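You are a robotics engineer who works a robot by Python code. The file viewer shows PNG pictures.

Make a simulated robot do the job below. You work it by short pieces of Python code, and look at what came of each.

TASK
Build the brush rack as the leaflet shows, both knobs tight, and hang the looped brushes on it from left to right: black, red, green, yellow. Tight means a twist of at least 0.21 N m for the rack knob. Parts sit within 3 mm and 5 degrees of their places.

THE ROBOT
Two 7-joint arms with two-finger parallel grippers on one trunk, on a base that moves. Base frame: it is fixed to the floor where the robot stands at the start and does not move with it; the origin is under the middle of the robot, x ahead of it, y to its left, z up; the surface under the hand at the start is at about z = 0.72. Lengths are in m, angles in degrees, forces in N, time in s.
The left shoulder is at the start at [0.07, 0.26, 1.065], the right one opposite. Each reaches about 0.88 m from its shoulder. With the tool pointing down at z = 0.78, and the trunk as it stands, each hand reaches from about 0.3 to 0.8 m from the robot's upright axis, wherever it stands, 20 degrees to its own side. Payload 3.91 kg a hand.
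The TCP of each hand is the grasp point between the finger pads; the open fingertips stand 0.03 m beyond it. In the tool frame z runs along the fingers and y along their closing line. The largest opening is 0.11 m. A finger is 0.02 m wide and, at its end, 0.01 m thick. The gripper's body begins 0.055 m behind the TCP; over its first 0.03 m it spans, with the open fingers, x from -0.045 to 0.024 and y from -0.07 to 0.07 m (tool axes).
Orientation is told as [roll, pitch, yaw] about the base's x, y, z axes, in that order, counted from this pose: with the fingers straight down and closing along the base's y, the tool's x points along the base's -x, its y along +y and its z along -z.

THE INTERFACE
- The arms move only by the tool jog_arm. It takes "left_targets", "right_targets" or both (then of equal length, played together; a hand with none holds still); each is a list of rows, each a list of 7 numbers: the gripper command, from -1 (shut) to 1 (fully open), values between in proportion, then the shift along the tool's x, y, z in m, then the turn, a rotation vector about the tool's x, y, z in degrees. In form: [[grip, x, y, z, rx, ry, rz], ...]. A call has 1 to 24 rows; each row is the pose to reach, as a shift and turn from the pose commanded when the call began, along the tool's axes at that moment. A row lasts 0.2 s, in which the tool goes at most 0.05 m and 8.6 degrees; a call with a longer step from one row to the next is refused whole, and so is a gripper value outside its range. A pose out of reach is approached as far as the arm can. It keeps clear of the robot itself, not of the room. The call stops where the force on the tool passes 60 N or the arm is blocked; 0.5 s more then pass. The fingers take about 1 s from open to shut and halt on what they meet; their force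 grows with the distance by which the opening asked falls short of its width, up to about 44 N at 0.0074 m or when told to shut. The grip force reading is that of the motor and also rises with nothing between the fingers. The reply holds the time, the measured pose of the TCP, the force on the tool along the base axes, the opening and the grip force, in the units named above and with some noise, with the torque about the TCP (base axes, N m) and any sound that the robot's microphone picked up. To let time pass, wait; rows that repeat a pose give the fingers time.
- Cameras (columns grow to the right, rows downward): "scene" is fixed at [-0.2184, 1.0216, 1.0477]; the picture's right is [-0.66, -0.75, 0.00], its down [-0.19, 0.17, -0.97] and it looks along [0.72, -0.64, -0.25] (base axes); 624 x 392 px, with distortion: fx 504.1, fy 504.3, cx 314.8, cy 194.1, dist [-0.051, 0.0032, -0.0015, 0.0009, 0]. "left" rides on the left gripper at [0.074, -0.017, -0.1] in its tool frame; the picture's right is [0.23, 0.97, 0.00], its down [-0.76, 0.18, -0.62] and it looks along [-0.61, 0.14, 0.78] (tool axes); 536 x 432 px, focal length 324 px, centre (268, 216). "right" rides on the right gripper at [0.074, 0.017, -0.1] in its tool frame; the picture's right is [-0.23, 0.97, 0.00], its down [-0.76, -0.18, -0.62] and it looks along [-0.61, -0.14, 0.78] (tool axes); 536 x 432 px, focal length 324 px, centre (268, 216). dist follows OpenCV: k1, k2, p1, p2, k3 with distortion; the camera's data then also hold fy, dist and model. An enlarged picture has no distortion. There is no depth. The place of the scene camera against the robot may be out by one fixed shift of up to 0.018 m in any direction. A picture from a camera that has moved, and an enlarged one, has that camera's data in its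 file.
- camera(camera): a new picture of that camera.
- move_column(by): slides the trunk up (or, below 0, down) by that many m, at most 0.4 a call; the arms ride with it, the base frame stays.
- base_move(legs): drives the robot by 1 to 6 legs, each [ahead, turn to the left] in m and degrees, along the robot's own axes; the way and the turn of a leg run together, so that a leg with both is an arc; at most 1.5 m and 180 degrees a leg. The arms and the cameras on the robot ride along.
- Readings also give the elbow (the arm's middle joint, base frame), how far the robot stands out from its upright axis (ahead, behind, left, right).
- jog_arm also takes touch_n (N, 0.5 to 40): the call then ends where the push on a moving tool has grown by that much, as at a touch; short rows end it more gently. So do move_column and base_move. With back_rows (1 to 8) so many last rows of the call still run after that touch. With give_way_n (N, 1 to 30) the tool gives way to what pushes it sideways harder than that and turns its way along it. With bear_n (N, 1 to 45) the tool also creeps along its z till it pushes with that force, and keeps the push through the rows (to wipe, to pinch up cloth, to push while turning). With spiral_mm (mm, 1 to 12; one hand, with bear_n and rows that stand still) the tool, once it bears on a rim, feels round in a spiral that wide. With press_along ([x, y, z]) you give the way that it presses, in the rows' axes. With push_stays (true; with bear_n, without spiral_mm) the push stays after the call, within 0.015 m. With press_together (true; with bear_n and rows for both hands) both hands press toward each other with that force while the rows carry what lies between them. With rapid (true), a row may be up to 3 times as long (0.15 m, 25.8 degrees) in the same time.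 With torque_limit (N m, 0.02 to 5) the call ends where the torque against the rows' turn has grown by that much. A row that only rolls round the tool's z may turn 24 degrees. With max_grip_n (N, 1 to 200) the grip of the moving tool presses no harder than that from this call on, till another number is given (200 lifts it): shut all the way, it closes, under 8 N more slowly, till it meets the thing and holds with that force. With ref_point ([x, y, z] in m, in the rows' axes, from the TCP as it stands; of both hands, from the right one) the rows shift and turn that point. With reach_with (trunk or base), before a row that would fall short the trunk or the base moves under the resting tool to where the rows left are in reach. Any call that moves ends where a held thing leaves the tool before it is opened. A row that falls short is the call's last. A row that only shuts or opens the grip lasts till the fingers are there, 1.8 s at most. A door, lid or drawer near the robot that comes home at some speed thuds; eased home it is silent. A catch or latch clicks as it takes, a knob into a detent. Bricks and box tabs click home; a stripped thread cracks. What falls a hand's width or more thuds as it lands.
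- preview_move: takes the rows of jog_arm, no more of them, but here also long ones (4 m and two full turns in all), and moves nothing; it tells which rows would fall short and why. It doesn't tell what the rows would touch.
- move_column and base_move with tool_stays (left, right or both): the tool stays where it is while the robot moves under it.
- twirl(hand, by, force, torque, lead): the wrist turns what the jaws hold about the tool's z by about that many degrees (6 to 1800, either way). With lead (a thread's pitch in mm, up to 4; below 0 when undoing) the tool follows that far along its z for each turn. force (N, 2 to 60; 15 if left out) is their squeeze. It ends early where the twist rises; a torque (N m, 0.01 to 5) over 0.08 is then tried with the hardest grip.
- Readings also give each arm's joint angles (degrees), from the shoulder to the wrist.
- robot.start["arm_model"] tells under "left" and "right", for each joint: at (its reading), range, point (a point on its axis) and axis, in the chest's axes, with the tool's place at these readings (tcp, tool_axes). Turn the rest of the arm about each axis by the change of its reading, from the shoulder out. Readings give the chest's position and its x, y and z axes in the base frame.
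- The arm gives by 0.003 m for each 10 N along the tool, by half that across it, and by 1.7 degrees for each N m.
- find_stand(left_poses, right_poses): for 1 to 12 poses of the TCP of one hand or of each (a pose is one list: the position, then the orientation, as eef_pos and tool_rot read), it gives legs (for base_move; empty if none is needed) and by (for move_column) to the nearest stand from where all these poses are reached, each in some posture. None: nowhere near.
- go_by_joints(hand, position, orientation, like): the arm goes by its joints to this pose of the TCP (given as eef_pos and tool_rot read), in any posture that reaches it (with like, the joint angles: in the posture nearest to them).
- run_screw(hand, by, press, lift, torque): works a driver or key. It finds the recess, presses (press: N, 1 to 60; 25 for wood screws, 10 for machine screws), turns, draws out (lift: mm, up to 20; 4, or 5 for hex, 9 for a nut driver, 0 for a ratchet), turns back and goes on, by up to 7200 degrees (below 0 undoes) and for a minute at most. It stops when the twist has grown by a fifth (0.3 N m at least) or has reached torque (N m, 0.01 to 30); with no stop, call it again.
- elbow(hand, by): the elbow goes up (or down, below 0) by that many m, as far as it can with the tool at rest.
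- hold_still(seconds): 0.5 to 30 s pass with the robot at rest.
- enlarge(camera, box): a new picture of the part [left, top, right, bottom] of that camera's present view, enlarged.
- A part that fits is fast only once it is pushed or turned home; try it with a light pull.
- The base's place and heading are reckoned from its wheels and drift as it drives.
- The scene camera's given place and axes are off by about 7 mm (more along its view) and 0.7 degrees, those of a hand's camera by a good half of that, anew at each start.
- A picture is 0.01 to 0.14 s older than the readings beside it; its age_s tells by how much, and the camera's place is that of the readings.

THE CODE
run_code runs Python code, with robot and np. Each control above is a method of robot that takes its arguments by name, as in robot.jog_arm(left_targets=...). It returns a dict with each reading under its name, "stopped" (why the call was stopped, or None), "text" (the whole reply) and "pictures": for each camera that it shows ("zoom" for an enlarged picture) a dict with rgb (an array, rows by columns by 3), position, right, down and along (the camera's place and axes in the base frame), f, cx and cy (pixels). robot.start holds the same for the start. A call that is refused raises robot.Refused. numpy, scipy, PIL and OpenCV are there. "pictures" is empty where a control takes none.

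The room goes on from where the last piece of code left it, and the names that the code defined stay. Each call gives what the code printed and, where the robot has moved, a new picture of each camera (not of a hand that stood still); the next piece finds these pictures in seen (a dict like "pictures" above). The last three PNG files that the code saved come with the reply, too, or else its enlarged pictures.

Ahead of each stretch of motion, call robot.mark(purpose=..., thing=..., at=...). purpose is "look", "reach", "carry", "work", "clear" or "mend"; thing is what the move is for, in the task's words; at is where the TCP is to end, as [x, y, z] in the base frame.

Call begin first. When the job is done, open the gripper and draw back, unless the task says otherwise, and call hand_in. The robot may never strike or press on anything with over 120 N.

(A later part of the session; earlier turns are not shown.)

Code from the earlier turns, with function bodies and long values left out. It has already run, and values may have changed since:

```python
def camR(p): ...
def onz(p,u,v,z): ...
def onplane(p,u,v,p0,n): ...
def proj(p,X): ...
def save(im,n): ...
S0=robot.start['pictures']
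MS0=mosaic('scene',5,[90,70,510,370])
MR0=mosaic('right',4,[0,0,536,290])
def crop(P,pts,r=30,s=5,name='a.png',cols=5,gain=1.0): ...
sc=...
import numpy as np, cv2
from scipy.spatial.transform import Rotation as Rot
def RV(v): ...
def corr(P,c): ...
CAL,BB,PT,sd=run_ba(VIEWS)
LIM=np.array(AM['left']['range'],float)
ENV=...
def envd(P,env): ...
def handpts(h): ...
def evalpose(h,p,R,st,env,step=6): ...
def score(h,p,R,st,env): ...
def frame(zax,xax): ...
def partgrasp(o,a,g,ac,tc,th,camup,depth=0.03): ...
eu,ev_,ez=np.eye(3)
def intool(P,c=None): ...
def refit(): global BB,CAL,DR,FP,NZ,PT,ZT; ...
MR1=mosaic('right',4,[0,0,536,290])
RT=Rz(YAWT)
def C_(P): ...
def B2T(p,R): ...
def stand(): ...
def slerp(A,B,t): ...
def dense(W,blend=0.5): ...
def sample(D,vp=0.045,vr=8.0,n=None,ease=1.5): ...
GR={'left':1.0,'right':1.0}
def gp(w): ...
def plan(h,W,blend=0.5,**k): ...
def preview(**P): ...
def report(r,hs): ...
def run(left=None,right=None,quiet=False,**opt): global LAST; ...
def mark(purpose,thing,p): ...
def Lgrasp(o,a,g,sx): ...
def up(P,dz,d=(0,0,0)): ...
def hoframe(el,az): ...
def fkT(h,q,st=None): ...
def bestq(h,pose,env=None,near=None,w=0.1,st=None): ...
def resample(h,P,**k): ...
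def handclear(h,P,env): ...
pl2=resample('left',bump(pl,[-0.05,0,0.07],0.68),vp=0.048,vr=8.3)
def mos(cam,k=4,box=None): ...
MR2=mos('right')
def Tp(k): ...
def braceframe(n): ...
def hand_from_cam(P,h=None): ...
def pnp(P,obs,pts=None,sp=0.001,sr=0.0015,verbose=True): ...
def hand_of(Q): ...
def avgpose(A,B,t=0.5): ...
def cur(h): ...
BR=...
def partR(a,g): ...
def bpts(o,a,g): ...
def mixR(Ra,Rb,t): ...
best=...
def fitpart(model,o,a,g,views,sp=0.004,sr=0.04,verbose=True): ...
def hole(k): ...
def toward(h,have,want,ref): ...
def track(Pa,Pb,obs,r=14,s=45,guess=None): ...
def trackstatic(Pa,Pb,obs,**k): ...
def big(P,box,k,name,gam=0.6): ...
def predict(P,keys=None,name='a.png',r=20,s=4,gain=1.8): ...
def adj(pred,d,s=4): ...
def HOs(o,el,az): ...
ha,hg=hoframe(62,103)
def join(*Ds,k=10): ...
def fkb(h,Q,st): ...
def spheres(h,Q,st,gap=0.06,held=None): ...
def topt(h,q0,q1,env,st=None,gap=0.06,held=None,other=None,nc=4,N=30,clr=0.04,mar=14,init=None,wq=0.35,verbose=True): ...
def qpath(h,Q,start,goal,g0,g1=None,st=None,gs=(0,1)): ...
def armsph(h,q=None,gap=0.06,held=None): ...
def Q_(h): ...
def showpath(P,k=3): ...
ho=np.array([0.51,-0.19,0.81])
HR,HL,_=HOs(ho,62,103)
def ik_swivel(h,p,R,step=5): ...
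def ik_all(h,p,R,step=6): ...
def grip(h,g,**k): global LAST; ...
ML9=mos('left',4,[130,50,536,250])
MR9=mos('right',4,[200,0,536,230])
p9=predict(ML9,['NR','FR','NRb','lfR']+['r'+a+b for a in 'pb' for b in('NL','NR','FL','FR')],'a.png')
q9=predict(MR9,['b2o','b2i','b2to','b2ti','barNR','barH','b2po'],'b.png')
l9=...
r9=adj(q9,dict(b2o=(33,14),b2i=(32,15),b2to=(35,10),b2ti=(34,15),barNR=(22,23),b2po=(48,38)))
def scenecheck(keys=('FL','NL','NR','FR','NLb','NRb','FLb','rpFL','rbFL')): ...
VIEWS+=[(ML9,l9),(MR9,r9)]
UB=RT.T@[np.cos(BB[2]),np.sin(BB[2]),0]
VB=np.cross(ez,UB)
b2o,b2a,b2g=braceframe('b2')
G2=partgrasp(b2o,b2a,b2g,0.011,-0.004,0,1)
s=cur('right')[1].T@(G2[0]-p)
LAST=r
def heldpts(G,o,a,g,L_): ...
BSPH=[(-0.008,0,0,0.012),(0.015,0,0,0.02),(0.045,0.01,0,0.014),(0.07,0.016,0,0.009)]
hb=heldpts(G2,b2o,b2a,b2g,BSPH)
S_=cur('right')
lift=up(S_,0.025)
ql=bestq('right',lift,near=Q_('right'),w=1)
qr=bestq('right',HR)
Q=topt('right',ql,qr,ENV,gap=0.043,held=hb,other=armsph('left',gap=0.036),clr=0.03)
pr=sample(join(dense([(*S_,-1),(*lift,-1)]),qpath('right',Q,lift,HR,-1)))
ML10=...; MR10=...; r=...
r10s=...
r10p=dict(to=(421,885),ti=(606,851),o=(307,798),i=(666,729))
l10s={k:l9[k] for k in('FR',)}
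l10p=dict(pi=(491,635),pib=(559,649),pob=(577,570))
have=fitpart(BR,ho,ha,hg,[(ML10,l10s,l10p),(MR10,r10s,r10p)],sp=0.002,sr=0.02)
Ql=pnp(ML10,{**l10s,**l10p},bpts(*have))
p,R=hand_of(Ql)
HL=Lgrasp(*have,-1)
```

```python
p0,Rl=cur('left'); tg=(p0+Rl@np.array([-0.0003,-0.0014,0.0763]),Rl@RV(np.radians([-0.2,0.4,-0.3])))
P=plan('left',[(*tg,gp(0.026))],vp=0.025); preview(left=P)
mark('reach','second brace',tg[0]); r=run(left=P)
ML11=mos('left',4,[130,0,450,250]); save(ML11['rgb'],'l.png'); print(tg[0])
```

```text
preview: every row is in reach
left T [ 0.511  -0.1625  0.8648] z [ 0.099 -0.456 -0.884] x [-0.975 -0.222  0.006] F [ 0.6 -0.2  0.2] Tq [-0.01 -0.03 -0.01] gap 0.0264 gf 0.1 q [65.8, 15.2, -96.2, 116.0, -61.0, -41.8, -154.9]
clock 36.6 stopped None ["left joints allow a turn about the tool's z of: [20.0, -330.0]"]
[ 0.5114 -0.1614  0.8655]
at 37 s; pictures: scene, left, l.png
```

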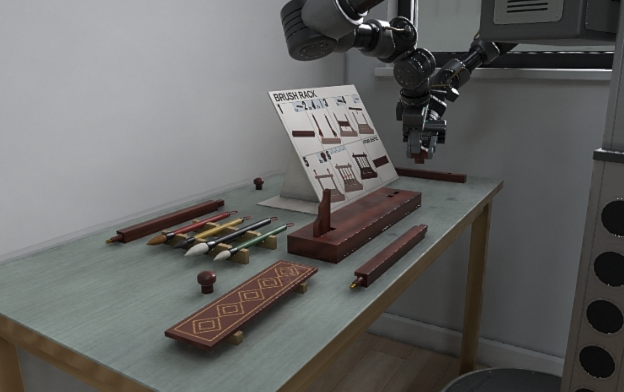

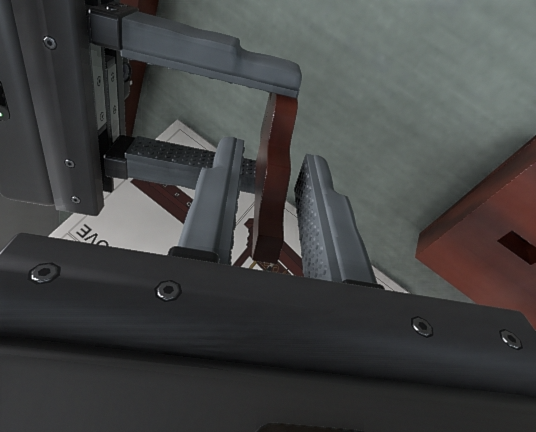

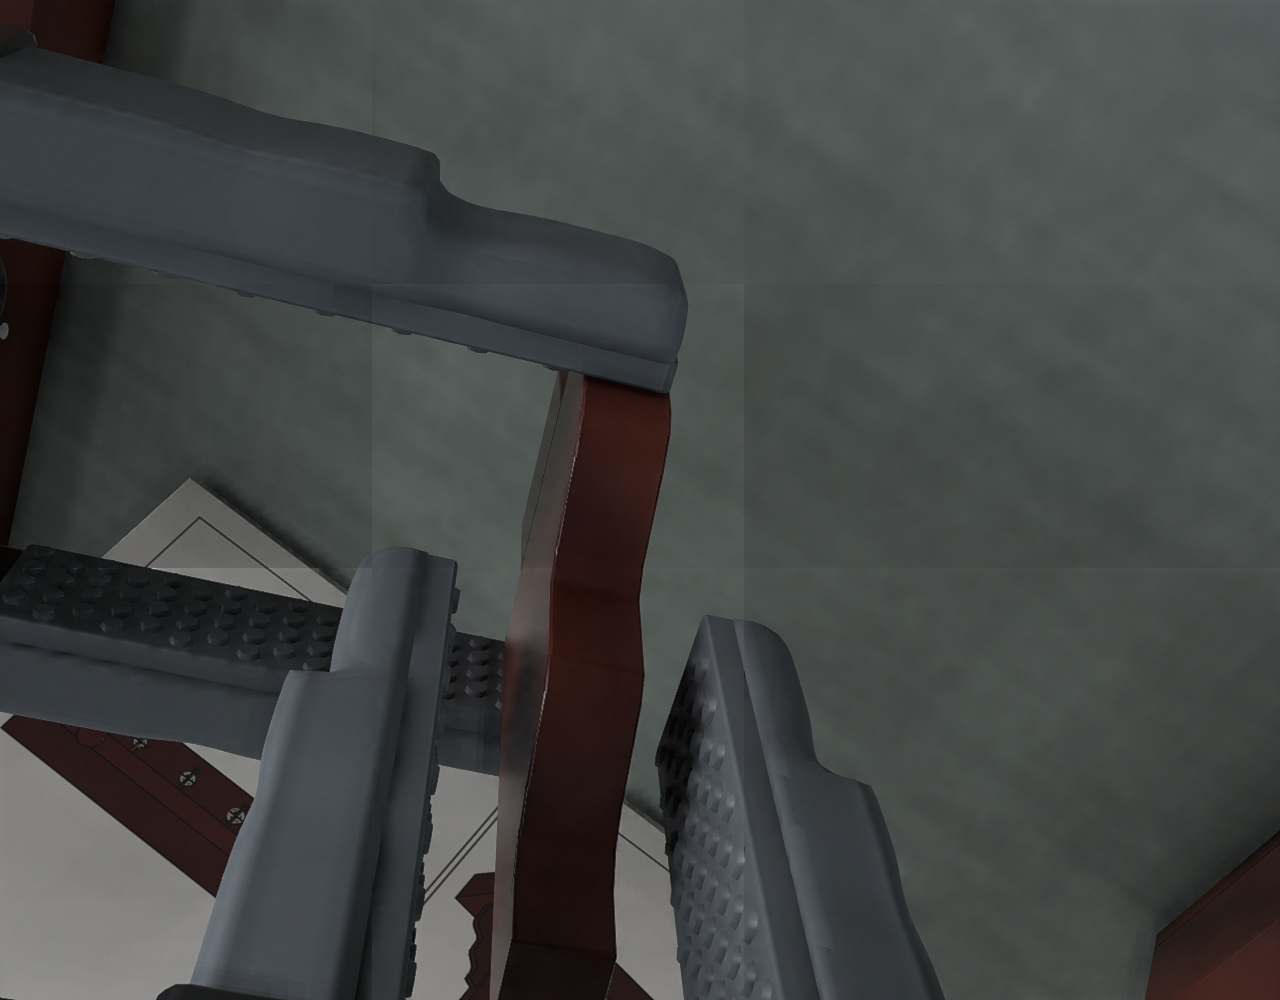

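```python
mark('work','second brace',cur('left')[0]); grip('left',-1); report(LAST,['right'])
def camat(h,pose):
    T=intool(dict(cam=h,f=323.8,cx=268,cy=216)); p,R=pose[:2]; Rc=R@camR(T)
    return dict(position=p+R@T['position'],right=Rc[:,0],down=Rc[:,1],along=Rc[:,2],f=323.8,cx=268,cy=216)
def free(h,w):
    x,y=w
    if h=='left': x=536-x
    return 15<y<225 and ((175<x<375) or (y<105 and 15<x<520))
S_=cur('right'); res=[]; pts=[hole('rb'),hole('rp'),hole('lp')]; st=stand()
for u in(0.33,0.36,0.39):
  for v in(-0.22,-0.17):
    for z in(0.82,0.86,0.90):
      for az in(45,60,75):
        for el in(0,-10,-20):
            zz=hoframe(el,az)[0]; pose=(np.array([u,v,z]),frame(zz,ez)); w=proj(camat('right',pose),np.array(pts))
            if all(free('right',x) for x in w):
                s,q=score('right',*pose,st,ENV)
                if s>12: res.append((round(s),u,v,z,az,el,q.round(),w.round().tolist()))
res.sort(key=lambda x:-x[0])
for x in res[:12]: print(x)
```

```text
left T [ 0.5115 -0.1625  0.8648] z [ 0.098 -0.455 -0.885] x [-0.975 -0.223  0.007] F [-0.7  2.3  0.1] Tq [-0.03 -0.   -0.05] gap 0.0098 gf 43.7 q [65.9, 15.2, -96.1, 115.9, -61.0, -41.6, -155.0]
clock 37.4 stopped None ["left joints allow a turn about the tool's z of: [20.0, -330.0]"]
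right T [ 0.5141 -0.2085  0.8315] z [-0.199  0.862 -0.466] x [-0.102  0.454  0.885] F [ 1.2 -1.4  0.9] Tq [0.13 0.09 0.01] gap 0.0427 gf 43.6 q [69.1, 26.5, -116.6, 84.9, -20.1, 38.8, -144.1]
clock 37.4 stopped None ["left joints allow a turn about the tool's z of: [20.0, -330.0]"]
(28, 0.39, -0.22, 0.82, 75, 0, array([  41.,   44., -116.,   97.,   22.,   38., -144.]), [[346.0, 119.0], [333.0, 109.0], [270.0, 65.0]])
(28, 0.39, -0.22, 0.86, 75, 0, array([  45.,   47., -117.,  106.,   20.,   34., -144.]), [[349.0, 154.0], [336.0, 142.0], [275.0, 88.0]])
(28, 0.39, -0.22, 0.9, 75, 0, array([  50.,   50., -118.,  114.,   19.,   30., -144.]), [[352.0, 184.0], [340.0, 171.0], [280.0, 109.0]])
(27, 0.39, -0.22, 0.82, 60, 0, array([  36.,   44., -120.,  101.,   39.,   27., -144.]), [[290.0, 127.0], [274.0, 120.0], [198.0, 86.0]])
(27, 0.39, -0.22, 0.86, 75, -10, array([  50.,   49., -118.,  112.,   13.,   22., -145.]), [[344.0, 115.0], [330.0, 101.0], [263.0, 33.0]])
(27, 0.39, -0.17, 0.82, 75, 0, array([  41.,   38., -119.,   99.,   24.,   31., -145.]), [[371.0, 137.0], [354.0, 124.0], [278.0, 70.0]])
(26, 0.39, -0.17, 0.86, 75, 0, array([  46.,   41., -121.,  107.,   24.,   26., -145.]), [[373.0, 175.0], [356.0, 160.0], [283.0, 95.0]])
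(25, 0.39, -0.17, 0.82, 60, 0, array([  36.,   38., -122.,  102.,   41.,   20., -147.]), [[319.0, 140.0], [299.0, 131.0], [208.0, 91.0]])
(25, 0.39, -0.17, 0.86, 75, -10, array([  51.,   42., -122.,  114.,   18.,   14., -145.]), [[367.0, 139.0], [351.0, 122.0], [272.0, 42.0]])
(25, 0.39, -0.17, 0.9, 75, 0, array([  43.,   46., -111.,  115.,   14.,   22., -147.]), [[374.0, 207.0], [359.0, 191.0], [287.0, 117.0]])
(24, 0.36, -0.22, 0.82, 60, 0, array([  33.,   46., -120.,  104.,   39.,   27., -148.]), [[313.0, 117.0], [296.0, 110.0], [213.0, 80.0]])
(24, 0.36, -0.22, 0.82, 75, 0, array([  42.,   45., -123.,  100.,   28.,   37., -145.]), [[374.0, 110.0], [358.0, 101.0], [286.0, 60.0]])
at 37 s; pictures: scene, left
```

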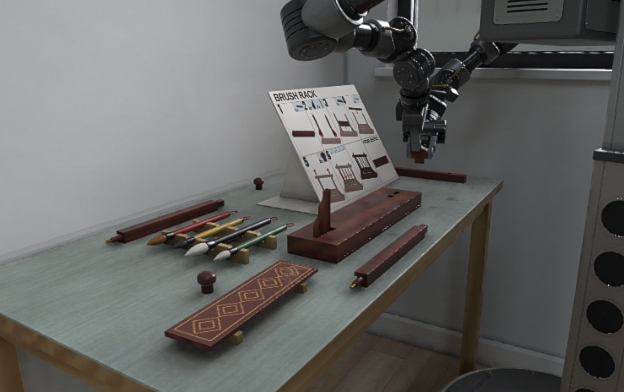

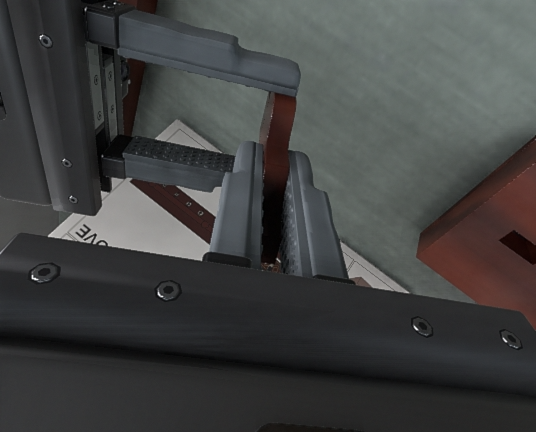

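```python
PARK=(np.array([0.35,-0.19,0.83]),frame(hoframe(0,60)[0],ez))
Sr=cur('right'); Sl=cur('left')
backr=(Sr[0]-Sr[1][:,2]*0.06,Sr[1],gp(0.075))
GR['right']=gp(0.064)
pr=plan('right',[backr,(*PARK,1)],0.5)
# brace frame in the left hand
hv=(have[0],have[1],have[2]); RP=toward('left',hv,(hole('rb')+[0,0,0.016+0.005],ez,VB),-0.016)
pl=plan('left',[(Sl[0]+[0,0.05,0.005],mixR(Sl[1],RP[1],0.15)),(RP[0]+[0,0,0.035],mixR(Sl[1],RP[1],0.92)),RP],0.5)
print(len(pl),len(pr),handclear('left',pl,ENV),handclear('right',pr,ENV)); showpath(pl,2); showpath(pr,2)
hb=heldpts(Sl,*hv,BSPH); print('brace clr',np.round([(envd(p+hb[:,:3]@R.T,ENV)-hb[:,3]).min() for p,R,g in pl],3))
n=max(len(pl),len(pr)); r=preview(left=pl+[pl[-1]]*(n-len(pl)),right=pr+[pr[-1]]*(n-len(pr)))
if r['text'].startswith('every'):
    mark('clear','second brace',backr[0]); grip('right',gp(0.064))
    mark('carry','second brace',RP[0]); r=run(left=pl,right=pr); print(RP[0])
```

```text
turn deg [19.19 22.83 75.29] ref shift mm [ -4.01 164.37 -37.2 ]
12 9 [0.108 0.048] [0.065 0.085]
[ 0.511 -0.152  0.866] z [ 0.11 -0.44 -0.89] x [-0.96 -0.26  0.02] -1.0
[ 0.511 -0.11   0.869] z [ 0.13 -0.36 -0.92] x [-0.87 -0.49  0.06] -1.0
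[ 0.511 -0.085  0.87 ] z [ 0.14 -0.26 -0.95] x [-0.72 -0.69  0.08] -1.0
[ 0.51  -0.063  0.87 ] z [ 0.12 -0.17 -0.98] x [-0.52 -0.85  0.08] -1.0
[ 0.51  -0.042  0.868] z [ 0.08 -0.08 -0.99] x [-0.28 -0.96  0.05] -1.0
[ 0.51  -0.026  0.85 ] z [ 0.01 -0.01 -1.  ] x [-0.05 -1.    0.01] -1.0
[ 0.51  -0.026  0.836] z [ 0.  0. -1.] x [-0. -1. -0.] -1.0
[ 0.517 -0.221  0.838] z [-0.2   0.86 -0.47] x [-0.1   0.45  0.88] 0.21
[ 0.487 -0.242  0.851] z [-0.05  0.93 -0.37] x [-0.05  0.37  0.93] 0.49
[ 0.435 -0.224  0.844] z [ 0.17  0.96 -0.23] x [-0.01  0.24  0.97] 0.69
[ 0.383 -0.203  0.835] z [ 0.38  0.92 -0.09] x [0.01 0.09 1.  ] 0.88
[ 0.35 -0.19  0.83] z [0.5  0.87 0.  ] x [0. 0. 1.] 1.0
[ 0.35 -0.19  0.83] z [0.5  0.87 0.  ] x [0. 0. 1.] 1.0
brace clr [0.074 0.075 0.074 0.062 0.052 0.045 0.04  0.037 0.035 0.03  0.016 0.002]
preview: every row is in reach
right T [ 0.5139 -0.2083  0.8326] z [-0.197  0.861 -0.469] x [-0.102  0.457  0.883] F [ 0.1 -0.2 -0.3] Tq [-0.02  0.01  0.  ] gap 0.064 gf 0.0 q [69.1, 26.5, -116.5, 85.2, -20.1, 38.3, -144.0]
clock 38.2 stopped None ["right joints allow a turn about the tool's z of: [340.0, -40.0]"]
left T [ 0.5102 -0.0893  0.8711] z [ 0.145 -0.294 -0.945] x [-0.765 -0.639  0.081] F [-0.2  0.1  0.3] Tq [-0.02 -0.04 -0.03] gap 0.0098 gf 43.9 q [75.6, 14.6, -106.6, 125.3, -70.7, -39.8, -107.7]
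right T [ 0.4585 -0.2291  0.8532] z [ 0.106  0.957 -0.271] x [-0.036  0.276  0.961] F [ 0.4 -0.2  0.7] Tq [-0.   -0.04  0.02] gap 0.0979 gf 0.1 q [60.4, 42.6, -117.5, 101.9, 2.3, 28.7, -142.0]
clock 40.6 stopped stopped in row 6 (right hand): the arm was blocked; the commanded pose is now the measured one ["left joints allow a turn about the tool's z of: [60.0, -280.0]", "right joints allow a turn about the tool's z of: [330.0, -40.0]", 'the right forearm leant on something, up to 79 N', 'hardest press of base, trunk or arm so far: 47 N', 'stops so far: 1', 'stopped in row 6 (right hand): the arm was blocked; the commanded pose is now the measured one']
[ 0.5096 -0.0265  0.8357]
at 41 s; hardest press of base, trunk or arm so far: 47 N; pictures: scene, right, left
```

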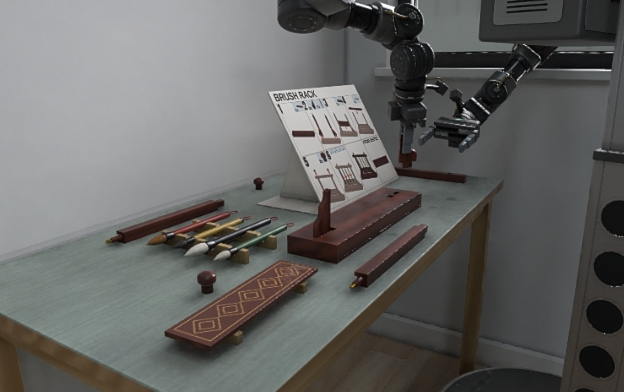

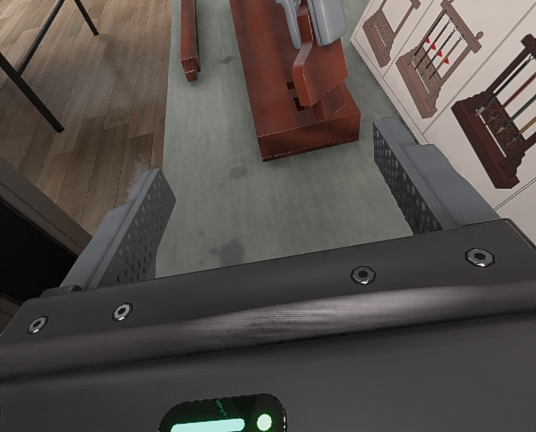

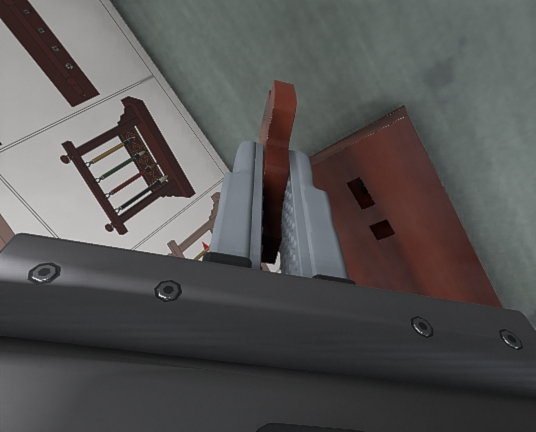

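```python
print(LAST['text'])
print('elbow',B2T(np.array(LAST['right_elbow']),np.eye(3))[0]); print(fkT('right',Q_('right'))[2].round(3))
M=mos('scene',3,[330,0,624,392]); save(M['rgb'],'s.png')
Qr=C_(MR2)
for p in[(1252,592),(1060,1020),(1305,606),(1100,1030)]: print('skirting',onz(Qr,*p,0.0))
Qr=C_(MR0)
for p in[(437,172),(275,0)]: print('skirting',onz(Qr,*p,0.0))
```

```text
clock: 40.6
left_eef_pos: [0.5153, 0.0603, 0.8715]
left_tool_rot: [-18.5, 4.6, 56.5]
left_contact_force: [-0.2, 0.0, 0.3]
left_wrist_torque: [-0.01, -0.04, -0.03]
left_finger_gap: 0.0098
left_grasp_force: 43.9
left_joint angles: [75.6, 14.6, -106.6, 125.3, -70.7, -39.8, -107.7]
left_elbow: [0.5735, 0.3303, 1.1656]
right_eef_pos: [0.5048, -0.0878, 0.854]
right_tool_rot: [13.3, 73.9, -65.8]
right_contact_force: [0.4, -0.1, 0.7]
right_wrist_torque: [0.01, -0.04, 0.02]
right_finger_gap: 0.0979
right_grasp_force: 0.1
right_joint angles: [60.4, 42.6, -117.5, 101.9, 2.3, 28.7, -142.0]
right_elbow: [0.469, -0.493, 1.1079]
left joints allow a turn about the tool's z of: [60.0, -280.0]
right joints allow a turn about the tool's z of: [330.0, -40.0]
the right forearm leant on something, up to 79 N
trunk travel left (down, up): [-0.776, 0.164]
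robot x, y, heading: [0.1454, -0.0018, 0.2]
stands out: [0.507, 0.284, 0.402, 0.576]
chest position: [0.1441, 0.0019, 1.2648]
chest axes: [[1.0, 0.0057, 0.0001], [-0.0057, 1.0, -0.0009], [-0.0001, 0.0009, 1.0]]
hardest press of base, trunk or arm so far: 47 N
stops so far: 1
stopped in row 6 (right hand): the arm was blocked; the commanded pose is now the measured one
elbow [ 0.3075 -0.6071  1.1079]
[[ 0.152 -0.24   1.265]
 [ 0.132 -0.309  1.265]
 [ 0.18  -0.404  1.223]
 [ 0.307 -0.606  1.106]
 [ 0.408 -0.465  0.949]
 [ 0.439 -0.41   0.904]
 [ 0.445 -0.357  0.889]]
skirting [ 0.0488 -0.626   0.    ]
skirting [-0.4954 -0.6302  0.    ]
skirting [ 0.0513 -0.6749  0.    ]
skirting [-0.4958 -0.6773  0.    ]
skirting [ 0.2988 -0.6268  0.    ]
skirting [ 0.1565 -0.6436  0.    ]
at 41 s; hardest press of base, trunk or arm so far: 47 N; pictures: s.png
```

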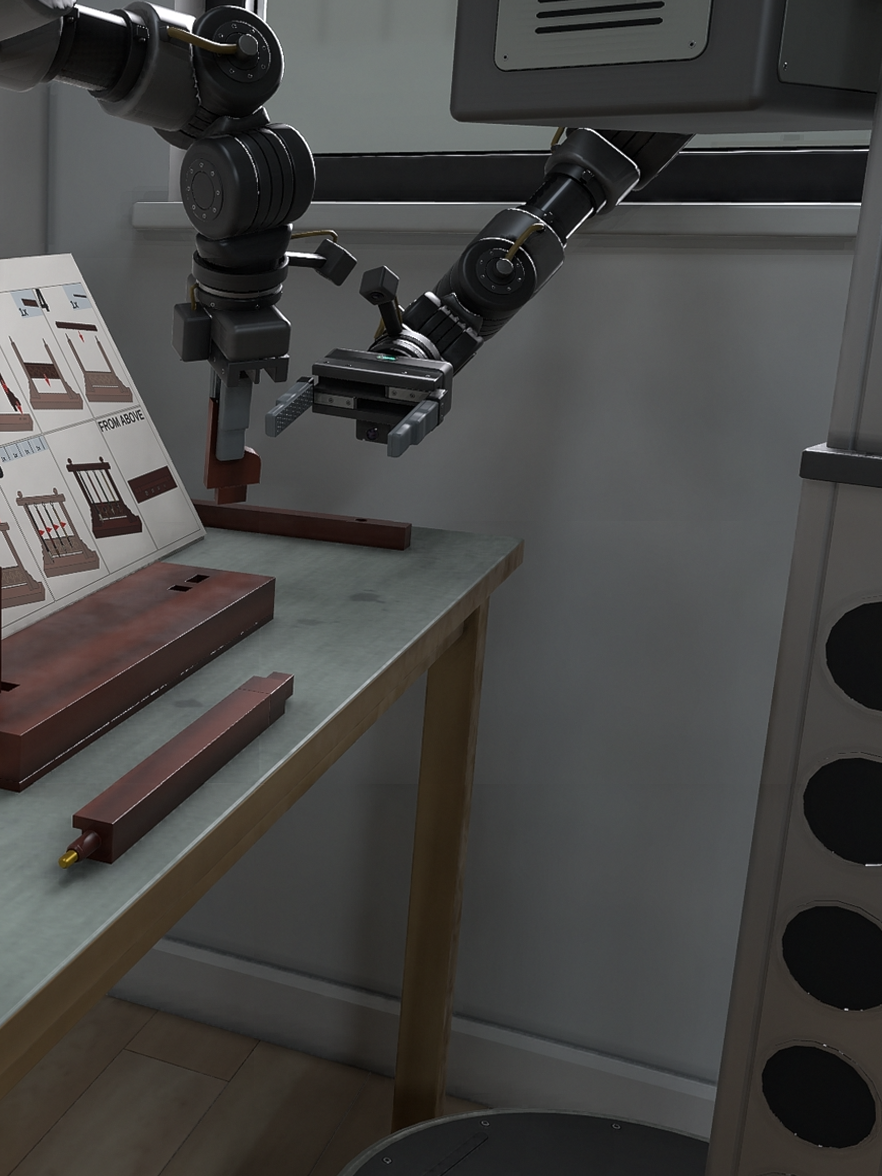

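```python
Qs=C_(M); Q1=C_(MR1)
for v in(-0.55,-0.58,-0.61,-0.64): print(v,onplane(Qs,137,207,[0,v,0],ev_),onplane(Qs,137,228,[0,v,0],ev_),onplane(Qs,850,207,[0,v,0],ev_),'| R',onplane(Q1,5,915,[0,v,0],ev_),onplane(Q1,5,1015,[0,v,0],ev_))
print('corner',[onplane(Qs,48,150,[u,0,0],eu) for u in(0.98,1.0)])
ENV['side']=([0.3,-0.73,1.0],[2,0.10,2],None); ENV['sill']=([0.1,-0.62,1.0],[0.75,0.06,0.03],None)
P,r_=armsph('right'); print('right arm clearance now',(envd(P,ENV)-r_)[:5].round(3))
def jac(h,q,st):
    Q=np.vstack([q,q+np.eye(7)*0.01]); p,R=fkb(h,Q,st)[:2]
    return np.vstack([(p[1:]-p[0]).T,Rot.from_matrix(R[1:]@R[0].T).as_rotvec().T])/np.radians(0.01),p[0],R[0]
def simik(h,q,poses,st=None,k=0.0,wl=0.0,sub=3):
    st=st or stand(); q=np.array(q,float); out=[]; p0,Ra=fkb(h,q[None],st)[:2]; prev=(p0[0],Ra[0],0); mid=LIM.mean(1); half=(LIM[:,1]-LIM[:,0])/2
    for ps in poses:
        for j in range(1,sub+1):
            tg=slerp(prev,(ps[0],ps[1],0),j/sub)
            for it in range(2):
                J,p,R=jac(h,q,st); e=np.r_[tg[0]-p,Rot.from_matrix(tg[1]@R.T).as_rotvec()]
                x=(q-mid)/half; Wi=np.diag(1/(1+wl*x**8)); Jp=Wi@J.T@np.linalg.inv(J@Wi@J.T+1e-5*np.eye(6))
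                q=q+np.degrees(Jp@e)
                if it==0: q=q+(np.eye(7)-Jp@J)@(-k*x**5*10)
        prev=(ps[0],ps[1],0); out.append(q.copy())
    return np.array(out)
st=stand()
tests=[('left',[-19.3,130.4,17.2,113.9,-66.4,31.2,133.7],pl2,[64.7,6.1,-97.4,87.6,-68.9,4.9,17.5]),('left',[60.0,4.2,-101.2,76.9,-64.5,4.6,8.9],best,[-39.2,53.8,-47.9,121.9,69.2,-20.6,-147.3]),
('right',[69.1,26.5,-116.5,85.2,-20.1,38.3,-144.0],pr[:4]+[cur('right')],list(Q_('right'))),('left',[75.4,16.9,-94.9,131.1,-72.3,-38.3,-135.0],[tg],[65.8,15.2,-96.2,116.0,-61.0,-41.8,-154.9])]
for k,wl in((0,0),(0,5),(0.1,0),(0.3,0),(1,0)):
    print(k,wl,[(simik(h,q0,P,st,k,wl)[-1]-q1).round().astype(int).tolist() for h,q0,P,q1 in tests])
```

```text
-0.55 [ 0.8036 -0.55    1.0252] [ 0.8029 -0.55    1.0025] [ 0.1183 -0.55    1.0282] | R [ 0.5762 -0.55    1.0419] [ 0.5955 -0.55    1.0697]
-0.58 [ 0.8173 -0.58    1.0248] [ 0.8166 -0.58    1.0017] [ 0.119  -0.58    1.0279] | R [ 0.5805 -0.58    1.0199] [ 0.6012 -0.58    1.0497]
-0.61 [ 0.831  -0.61    1.0244] [ 0.8303 -0.61    1.0009] [ 0.1198 -0.61    1.0276] | R [ 0.5848 -0.61    0.998 ] [ 0.6068 -0.61    1.0297]
-0.64 [ 0.8447 -0.64    1.024 ] [ 0.844 -0.64   1.   ] [ 0.1205 -0.64    1.0272] | R [ 0.5891 -0.64    0.976 ] [ 0.6125 -0.64    1.0097]
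corner [array([ 0.98  , -0.6714,  1.0906]), array([ 1.    , -0.7093,  1.0916])]
right arm clearance now [ 0.051 -0.003 -0.034 -0.044  0.075]
0 0 [[-11, -1, 19, -4, -17, -12, -6], [9, 3, -14, 0, 9, -2, -1], [-4, 2, 7, 0, -6, 0, -3], [-1, 0, 1, 0, -1, 0, 0]]
0 5 [[-7, 0, 12, -3, -11, -7, -4], [5, 1, -8, 0, 5, -1, -1], [-3, 1, 6, 0, -5, 0, -2], [-2, 0, 4, 0, -3, 0, -1]]
0.1 0 [[-7, 0, 11, -2, -10, -7, -4], [7, 2, -11, 0, 7, -1, -1], [-4, 2, 8, 0, -7, 0, -3], [0, 0, 1, 0, -1, 0, 0]]
0.3 0 [[-2, 0, 3, -1, -2, -2, -1], [4, 1, -6, 0, 4, -1, -1], [-5, 2, 9, 0, -8, 0, -3], [0, 0, 0, 0, 0, 0, 0]]
1 0 [[4, -1, -7, 1, 7, 3, 3], [-2, -2, 3, 0, -2, 0, -2], [-6, 2, 11, 0, -10, 0, -4], [2, 0, -2, 0, 2, 1, 1]]
at 41 s; hardest press of base, trunk or arm so far: 47 N; pictures: none, as the robot has not moved
```

```python
ENV['side']=([0.3,-0.745,1.0],[2,0.10,2],None); ENV['sill']=([0.1,-0.64,1.012],[0.75,0.06,0.016],None)
def check(h,P,env=None,held=None,other=None,q0=None,st=None,verbose=True,gap=None):
    st=st or stand(); env=env or ENV; Q=simik(h,Q_(h) if q0 is None else q0,P,st,0.5,0,sub=2)
    d=[]
    for q,ps in zip(Q,P):
        S,r,_,_=spheres(h,q[None],st,gap if gap else max((ps[2]+1)*0.055,0.012),held); x=envd(S[0],env)-r
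        o=1 if other is None else (np.linalg.norm(S[0][:,None]-other[0],axis=-1)-other[1]-r[:,None]).min()
        n=5+len(handpts(h)); d.append((x[:5].min(),x[5:n].min(),x[n:n+4].min(),x[n+4:].min() if held is not None else 1,o))
    d=np.array(d); m=np.minimum(Q-LIM[:,0],LIM[:,1]-Q)
    if verbose:
        print('check',h,'rows',len(P),'end q',Q[-1].round(),'margin %.0f (j%d)'%(m.min(),m.min(0).argmin()+1))
        for n,col in zip(('arm','hand','fing','held','other'),d.T):
            if col.min()<0.9: print('  ',n,np.round(col*1000).astype(int).tolist())
    return Q,d,m.min()
res=[]; pts=[hole('rb'),hole('rp')]; st=stand(); Sr=cur('right')
for u in(0.33,0.37):
  for v in(-0.17,-0.12):
    for z in(0.83,0.87,0.91):
      for az in(25,40,55):
        for el in(0,-15,-30):
            zz=hoframe(el,az)[0]; pose=(np.array([u,v,z]),frame(zz,ez)); w=proj(camat('right',pose),np.array(pts+[hole('lp')]))
            if all(free('right',x) for x in w[:2]):
                P=sample(dense([(*Sr,1),(*pose,1)])); Q,d,m=check('right',P,verbose=False)
                res.append((round(d[-1,0],3),round(d[:,0].min(),3),round(m),u,v,z,az,el,free('right',w[2]),Q[-1].round().tolist(),w.round().tolist()))
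res.sort(key=lambda x:-min(x[0],0.08)-0.002*min(x[2],20)-0.02*x[8])
for x in res[:14]: print(x)
```

```text
(np.float64(0.084), np.float64(-0.066), 0, 0.37, -0.12, 0.83, 25, 0, np.False_, [3.0, 27.0, -100.0, 106.0, 59.0, 7.0, -172.0], [[265.0, 169.0], [235.0, 168.0], [72.0, 163.0]])
(np.float64(0.081), np.float64(-0.069), -2, 0.33, -0.12, 0.83, 25, 0, np.False_, [-1.0, 29.0, -102.0, 107.0, 60.0, 11.0, -174.0], [[282.0, 148.0], [253.0, 148.0], [94.0, 148.0]])
(np.float64(0.073), np.float64(-0.066), -11, 0.33, -0.12, 0.83, 25, -15, np.True_, [-1.0, 30.0, -102.0, 118.0, 60.0, -9.0, -183.0], [[269.0, 92.0], [239.0, 91.0], [60.0, 86.0]])
(np.float64(0.074), np.float64(-0.073), -6, 0.37, -0.12, 0.87, 25, 0, np.False_, [3.0, 29.0, -101.0, 116.0, 58.0, 3.0, -178.0], [[274.0, 203.0], [246.0, 200.0], [88.0, 186.0]])
(np.float64(0.075), np.float64(-0.064), -8, 0.37, -0.12, 0.83, 25, -15, np.False_, [4.0, 28.0, -101.0, 117.0, 58.0, -13.0, -180.0], [[254.0, 119.0], [221.0, 117.0], [39.0, 105.0]])
(np.float64(0.07), np.float64(-0.076), -9, 0.33, -0.12, 0.87, 25, 0, np.False_, [-2.0, 30.0, -102.0, 117.0, 59.0, 8.0, -181.0], [[289.0, 181.0], [262.0, 179.0], [109.0, 171.0]])
(np.float64(0.038), np.float64(-0.075), 5, 0.37, -0.17, 0.83, 25, 0, np.False_, [4.0, 34.0, -100.0, 109.0, 58.0, 9.0, -167.0], [[222.0, 168.0], [196.0, 167.0], [51.0, 162.0]])
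(np.float64(0.09), np.float64(-0.066), -17, 0.37, -0.12, 0.83, 25, -30, np.False_, [3.0, 26.0, -97.0, 126.0, 60.0, -35.0, -189.0], [[239.0, 64.0], [203.0, 60.0], [-13.0, 40.0]])
(np.float64(0.076), np.float64(-0.071), -15, 0.37, -0.12, 0.87, 25, -15, np.False_, [2.0, 29.0, -99.0, 126.0, 59.0, -17.0, -187.0], [[264.0, 152.0], [234.0, 149.0], [62.0, 130.0]])
(np.float64(0.03), np.float64(-0.073), 7, 0.37, -0.12, 0.83, 40, 0, np.False_, [12.0, 33.0, -105.0, 108.0, 46.0, 9.0, -165.0], [[310.0, 160.0], [282.0, 155.0], [143.0, 129.0]])
(np.float64(0.111), np.float64(-0.066), -30, 0.37, -0.12, 0.87, 25, -30, np.True_, [-2.0, 24.0, -91.0, 134.0, 61.0, -39.0, -202.0], [[251.0, 98.0], [219.0, 94.0], [20.0, 68.0]])
(np.float64(0.035), np.float64(-0.075), 2, 0.33, -0.17, 0.83, 25, 0, np.False_, [0.0, 35.0, -101.0, 109.0, 60.0, 14.0, -170.0], [[240.0, 148.0], [216.0, 148.0], [74.0, 148.0]])
(np.float64(0.023), np.float64(-0.074), -2, 0.37, -0.17, 0.83, 25, -15, np.True_, [6.0, 36.0, -101.0, 120.0, 56.0, -11.0, -174.0], [[207.0, 116.0], [179.0, 114.0], [15.0, 104.0]])
(np.float64(0.014), np.float64(-0.065), 2, 0.37, -0.12, 0.83, 40, -15, np.True_, [15.0, 35.0, -105.0, 119.0, 43.0, -13.0, -170.0], [[300.0, 108.0], [270.0, 101.0], [113.0, 62.0]])
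at 41 s; hardest press of base, trunk or arm so far: 47 N; pictures: none, as the robot has not moved
```

```python
res=[]
for u in(0.38,0.42,0.46):
  for v in(-0.20,-0.16,-0.12):
    for z in(0.82,0.86,0.90):
      for az in(55,70,85):
        for el in(-15,-30,-42):
            zz=hoframe(el,az)[0]; pose=(np.array([u,v,z]),frame(zz,ez)); w=proj(camat('right',pose),np.array([hole('rb'),hole('rp'),hole('lp')]))
            if free('right',w[1]):
                q,m,cl,ch,_=evalpose('right',*pose,st,ENV,6)
                if len(q)==0: continue
                s=np.minimum(m,(cl-0.03)*600); i=s.argmax()
                if s[i]>5: res.append((round(s[i]),u,v,z,az,el,bool(free('right',w[2])),q[i].round().tolist(),round(cl[i],3),w.round().tolist()))
res.sort(key=lambda x:-x[0])
for x in res[:16]: print(x)
q,m,cl,ch,el=evalpose('right',*Sr,st,ENV,10); o=np.argsort(q[:,0])
for i in o[::2]: print(q[i].round(),round(m[i]),cl[i].round(3),el[i].round(3))
```

```text
(27, 0.46, -0.12, 0.82, 55, -42, False, [4.0, 16.0, -36.0, 117.0, -57.0, -46.0, -145.0], np.float64(0.092), [[245.0, 80.0], [212.0, 50.0], [15.0, -126.0]])
(26, 0.46, -0.16, 0.82, 55, -42, False, [7.0, 23.0, -38.0, 118.0, -55.0, -40.0, -141.0], np.float64(0.084), [[207.0, 45.0], [176.0, 18.0], [-7.0, -146.0]])
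(25, 0.46, -0.12, 0.86, 70, -30, False, [12.0, 22.0, -40.0, 116.0, -59.0, -22.0, -145.0], np.float64(0.078), [[298.0, 140.0], [279.0, 112.0], [176.0, -40.0]])
(24, 0.46, -0.12, 0.82, 70, -42, False, [18.0, 22.0, -49.0, 113.0, -60.0, -32.0, -140.0], np.float64(0.071), [[284.0, 71.0], [259.0, 33.0], [111.0, -197.0]])
(23, 0.46, -0.12, 0.86, 55, -30, False, [1.0, 19.0, -35.0, 121.0, -48.0, -35.0, -149.0], np.float64(0.106), [[267.0, 146.0], [241.0, 124.0], [101.0, 2.0]])
(22, 0.42, -0.12, 0.86, 70, -30, False, [7.0, 25.0, -39.0, 122.0, -58.0, -24.0, -146.0], np.float64(0.076), [[341.0, 116.0], [320.0, 89.0], [206.0, -56.0]])
(22, 0.46, -0.2, 0.86, 55, -30, False, [-0.0, 25.0, -22.0, 122.0, -58.0, -24.0, -146.0], np.float64(0.079), [[210.0, 97.0], [190.0, 79.0], [74.0, -22.0]])
(22, 0.46, -0.16, 0.86, 55, -30, False, [-1.0, 20.0, -25.0, 122.0, -58.0, -30.0, -148.0], np.float64(0.11), [[237.0, 120.0], [214.0, 101.0], [87.0, -10.0]])
(22, 0.46, -0.12, 0.9, 70, -15, True, [9.0, 24.0, -37.0, 116.0, -51.0, -8.0, -150.0], np.float64(0.073), [[312.0, 214.0], [296.0, 190.0], [218.0, 77.0]])
(21, 0.42, -0.16, 0.9, 70, -15, True, [-1.0, 25.0, -22.0, 121.0, -62.0, -5.0, -151.0], np.float64(0.08), [[329.0, 170.0], [313.0, 151.0], [233.0, 56.0]])
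(21, 0.42, -0.12, 0.9, 70, -15, True, [3.0, 26.0, -36.0, 122.0, -51.0, -9.0, -151.0], np.float64(0.071), [[350.0, 195.0], [332.0, 173.0], [241.0, 66.0]])
(21, 0.46, -0.2, 0.9, 55, -15, True, [-5.0, 26.0, -19.0, 122.0, -51.0, -9.0, -151.0], np.float64(0.078), [[238.0, 178.0], [222.0, 163.0], [135.0, 88.0]])
(21, 0.46, -0.16, 0.9, 70, -15, True, [5.0, 23.0, -25.0, 116.0, -62.0, -4.0, -151.0], np.float64(0.08), [[294.0, 187.0], [280.0, 167.0], [210.0, 66.0]])
(20, 0.46, -0.16, 0.9, 55, -15, True, [-1.0, 28.0, -32.0, 123.0, -39.0, -14.0, -152.0], np.float64(0.069), [[260.0, 196.0], [241.0, 180.0], [145.0, 96.0]])
(20, 0.46, -0.12, 0.82, 70, -30, False, [12.0, 24.0, -46.0, 109.0, -50.0, -18.0, -152.0], np.float64(0.069), [[291.0, 107.0], [270.0, 77.0], [159.0, -80.0]])
(20, 0.46, -0.12, 0.86, 55, -42, False, [11.0, 18.0, -41.0, 124.0, -64.0, -48.0, -128.0], np.float64(0.097), [[258.0, 109.0], [229.0, 83.0], [52.0, -79.0]])
[  14.   26.  -22.   95.  -80.   12. -171.] 1 0.044 [ 0.194 -0.489  0.936]
[  16.   30.  -30.   96.  -72.   15. -169.] 3 0.018 [ 0.194 -0.512  0.949]
[  21.   36.  -44.   98.  -59.   20. -164.] 8 -0.027 [ 0.203 -0.548  0.976]
[  26.   40.  -56.  100.  -49.   23. -161.] 11 -0.054 [ 0.213 -0.569  1.   ]
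[  33.   43.  -68.  100.  -39.   25. -157.] 15 -0.071 [ 0.227 -0.586  1.021]
[  42.   45.  -85.  101.  -24.   27. -152.] 20 -0.04 [ 0.251 -0.601  1.053]
[  50.   45.  -99.  102.  -13.   28. -148.] 24 -0.034 [ 0.272 -0.608  1.077]
[  62.   42. -121.  102.    5.   29. -141.] 26 -0.026 [ 0.312 -0.606  1.111]
[  70.   37. -137.  102.   21.   28. -135.] 10 -0.013 [ 0.349 -0.593  1.136]
at 41 s; hardest press of base, trunk or arm so far: 47 N; pictures: none, as the robot has not moved
```

```python
P0,r0=armsph('right',[69.1,26.5,-116.6,84.9,-20.1,38.8,-144.1]); print('at hand-over',(envd(P0,ENV)-r0)[:5].round(3))
qRP=bestq('left',RP,near=Q_('left'),w=0.3); oth=armsph('left',qRP,0.012)
res=[]
for u in(0.44,0.47,0.50):
  for v in(-0.22,-0.19,-0.16):
    for z in(0.79,0.82):
      for az in(80,95,110):
        for el in(-20,-30,-38):
            zz=hoframe(el,az)[0]; pose=(np.array([u,v,z]),frame(zz,ez)); w=proj(camat('right',pose),np.array([hole('rp')]))[0]
            if free('right',w):
                P=sample(dense([(*Sr,1),(*pose,1)])); Q,d,m=check('right',P,verbose=False,other=oth)
                res.append((round(d[-1,0],3),d[:,0].round(3).tolist(),round(d[:,4].min(),3),round(d[:,1].min(),3),round(m),u,v,z,az,el,Q[-1].round().tolist(),w.round().tolist()))
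res.sort(key=lambda x:-min(x[0],0.06)-min(x[2],0.04))
for x in res[:12]: print(x)
```

```text
at hand-over [0.123 0.076 0.04  0.039 0.131]
(np.float64(0.06), [-0.025, -0.009, 0.013, 0.034, 0.052, 0.06], np.float64(0.045), np.float64(0.065), 26, 0.5, -0.16, 0.82, 110, -30, [70.0, 19.0, -121.0, 85.0, -19.0, 37.0, -144.0], [345.0, 38.0])
(np.float64(0.048), [-0.026, -0.012, 0.007, 0.028, 0.042, 0.048], np.float64(0.047), np.float64(0.091), 26, 0.47, -0.16, 0.82, 110, -30, [69.0, 22.0, -121.0, 91.0, -20.0, 32.0, -145.0], [388.0, 38.0])
(np.float64(0.048), [-0.022, -0.003, 0.01, 0.035, 0.048], np.float64(0.073), np.float64(0.042), 24, 0.5, -0.16, 0.79, 110, -20, [64.0, 17.0, -123.0, 72.0, -12.0, 51.0, -146.0], [347.0, 41.0])
(np.float64(0.046), [-0.023, -0.003, 0.016, 0.036, 0.046], np.float64(0.067), np.float64(0.057), 26, 0.5, -0.16, 0.82, 110, -20, [67.0, 19.0, -121.0, 78.0, -13.0, 48.0, -144.0], [348.0, 78.0])
(np.float64(0.041), [-0.024, -0.007, 0.016, 0.033, 0.041], np.float64(0.096), np.float64(0.057), 25, 0.5, -0.19, 0.82, 110, -20, [68.0, 21.0, -122.0, 78.0, -13.0, 51.0, -146.0], [353.0, 54.0])
(np.float64(0.039), [-0.025, -0.01, 0.008, 0.029, 0.039], np.float64(0.105), np.float64(0.057), 23, 0.5, -0.22, 0.82, 110, -20, [69.0, 24.0, -124.0, 77.0, -14.0, 55.0, -147.0], [358.0, 32.0])
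(np.float64(0.039), [-0.023, -0.007, 0.01, 0.029, 0.039], np.float64(0.102), np.float64(0.042), 23, 0.5, -0.19, 0.79, 110, -20, [65.0, 19.0, -124.0, 71.0, -12.0, 54.0, -147.0], [353.0, 17.0])
(np.float64(0.037), [-0.026, -0.014, 0.002, 0.021, 0.033, 0.037], np.float64(0.058), np.float64(0.103), 26, 0.44, -0.16, 0.82, 110, -30, [68.0, 24.0, -121.0, 96.0, -20.0, 28.0, -146.0], [434.0, 38.0])
(np.float64(0.034), [-0.024, -0.005, 0.012, 0.026, 0.034], np.float64(0.066), np.float64(0.083), 26, 0.47, -0.16, 0.82, 110, -20, [66.0, 22.0, -121.0, 85.0, -14.0, 44.0, -145.0], [388.0, 77.0])
(np.float64(0.033), [-0.023, -0.005, 0.005, 0.023, 0.033], np.float64(0.073), np.float64(0.057), 24, 0.47, -0.16, 0.79, 110, -20, [63.0, 20.0, -123.0, 79.0, -12.0, 46.0, -147.0], [392.0, 39.0])
(np.float64(0.03), [-0.025, -0.009, 0.01, 0.025, 0.03], np.float64(0.096), np.float64(0.083), 25, 0.47, -0.19, 0.82, 110, -20, [67.0, 24.0, -122.0, 84.0, -14.0, 47.0, -147.0], [392.0, 52.0])
(np.float64(0.027), [-0.026, -0.013, 0.002, 0.02, 0.027], np.float64(0.105), np.float64(0.083), 23, 0.47, -0.22, 0.82, 110, -20, [68.0, 27.0, -124.0, 83.0, -14.0, 50.0, -149.0], [395.0, 30.0])
at 41 s; hardest press of base, trunk or arm so far: 47 N; pictures: none, as the robot has not moved
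```

```python
PARK=(np.array([0.45,-0.165,0.82]),frame(hoframe(-28,110)[0],ez))
Sl=cur('left'); pl=plan('left',[(RP[0]+[0,0,0.033],mixR(Sl[1],RP[1],0.9)),up(RP,0.002)],0.5); pr=plan('right',[(*PARK,1)],n=len(pl))
Ql,_,_=check('left',pl,held=hb); Qr_,_,_=check('right',pr)
def mutual(Ql,Qr,gl=0.02,gr=0.11,hl=None,hr=None):
    A,ra,_,_=spheres('left',Ql,stand(),gl,hl); B,rb,_,_=spheres('right',Qr,stand(),gr,hr)
    return (np.linalg.norm(A[:,:,None]-B[:,None],axis=-1)-ra[:,None]-rb).min((1,2)).round(3)
mu=mutual(Ql,Qr_,hl=hb); print(mu)
r=preview(left=pl,right=pr)
if r['text'].startswith('every') and mu.min()>0.03:
    mark('mend','second brace',RP[0]); r=run(left=pl,right=pr); print(RP[0]); print(B2T(np.array(LAST['right_elbow']),np.eye(3))[0])
```

```text
check left rows 9 end q [  80.   13. -116.  119.  -70.  -22.  -59.] margin 11 (j5)
   arm [145, 151, 157, 162, 167, 171, 172, 166, 158]
   hand [148, 145, 141, 137, 133, 129, 124, 116, 109]
   fing [84, 83, 83, 83, 82, 81, 78, 65, 52]
   held [55, 48, 42, 38, 37, 35, 30, 17, 4]
check right rows 9 end q [  67.   25. -119.   93.  -20.   32. -147.] margin 25 (j7)
   arm [-28, -21, -13, -3, 8, 19, 24, 31, 34]
   hand [110, 108, 107, 106, 104, 103, 101, 100, 100]
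   fing [113, 108, 104, 99, 94, 90, 86, 74, 70]
[0.079 0.077 0.075 0.073 0.072 0.07  0.069 0.066 0.061]
preview: every row is in reach
left T [ 0.5095 -0.0293  0.84  ] z [ 0.002  0.006 -1.   ] x [ 0.004 -1.    -0.006] F [-0.8 -0.6  0.1] Tq [ 0.01 -0.01  0.  ] gap 0.0098 gf 43.9 q [79.9, 13.2, -115.3, 119.4, -70.6, -21.8, -58.8]
right T [ 0.4505 -0.1658  0.8208] z [-0.303  0.832 -0.464] x [-0.16   0.436  0.886] F [-0.1  0.   0.6] Tq [0.02 0.01 0.01] gap 0.1099 gf 0.1 q [69.8, 23.0, -124.5, 93.3, -14.4, 32.6, -144.2]
clock 43.0 stopped None ["left joints allow a turn about the tool's z of: [110.0, -230.0]", "right joints allow a turn about the tool's z of: [340.0, -40.0]", 'hardest press of base, trunk or arm so far: 47 N', 'stops so far: 1']
[ 0.5096 -0.0265  0.8357]
[ 0.4123 -0.522   1.1262]
at 43 s; hardest press of base, trunk or arm so far: 47 N; pictures: scene, right, left
```

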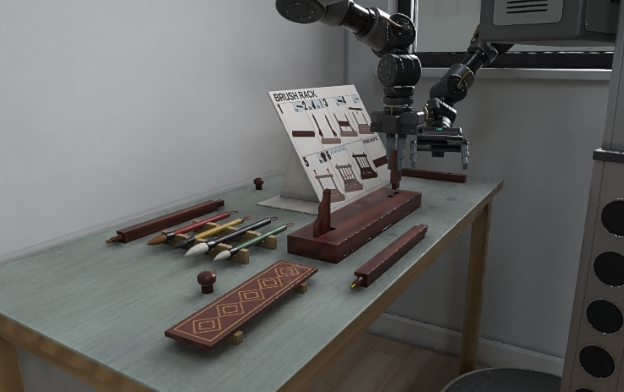

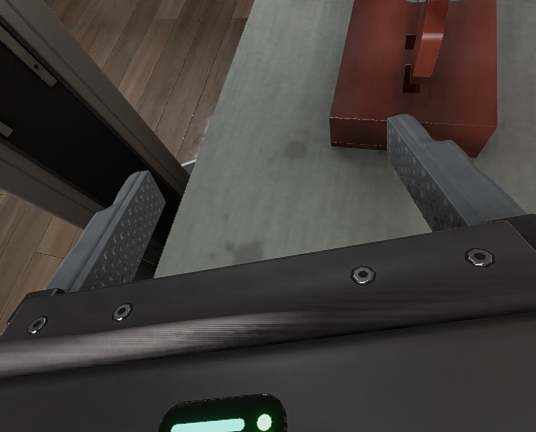

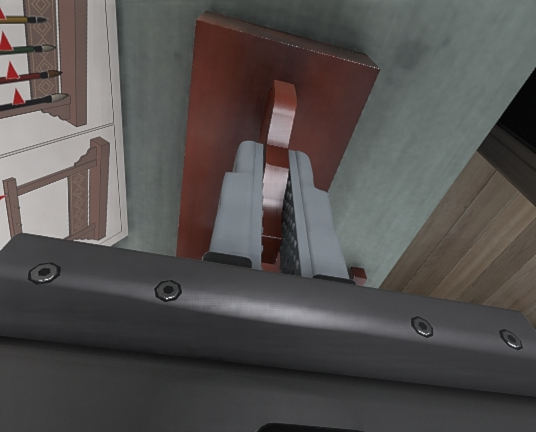

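```python
Sc_=corr(S0['scene'],CAL['scene'])
def sbox(X,w=52,up_=35,dn=30):
    c=proj(Sc_,RT@np.array(X)); return [int(c[0]-w),int(c[1]-up_),int(c[0]+w),int(c[1]+dn)]
MS12=mos('scene',6,sbox(hole('rb')+[0,0,0.02])); MR12=mos('right',6,[320,0,505,155]); ML12=mos('left',4,[170,0,400,130])
save((255*(MR12['rgb']/255)**.6).astype(np.uint8),'r.png'); big(MS12,[230,130,400,310],5,'s.png')
p12=predict(ML12,['NR','FR','NRb','FRb'],'a.png',r=30,s=4)
```

```text
[(0, 'NR'), (1, 'FR'), (2, 'NRb'), (3, 'FRb')]
at 43 s; hardest press of base, trunk or arm so far: 47 N; pictures: r.png, s.png, a.png
```

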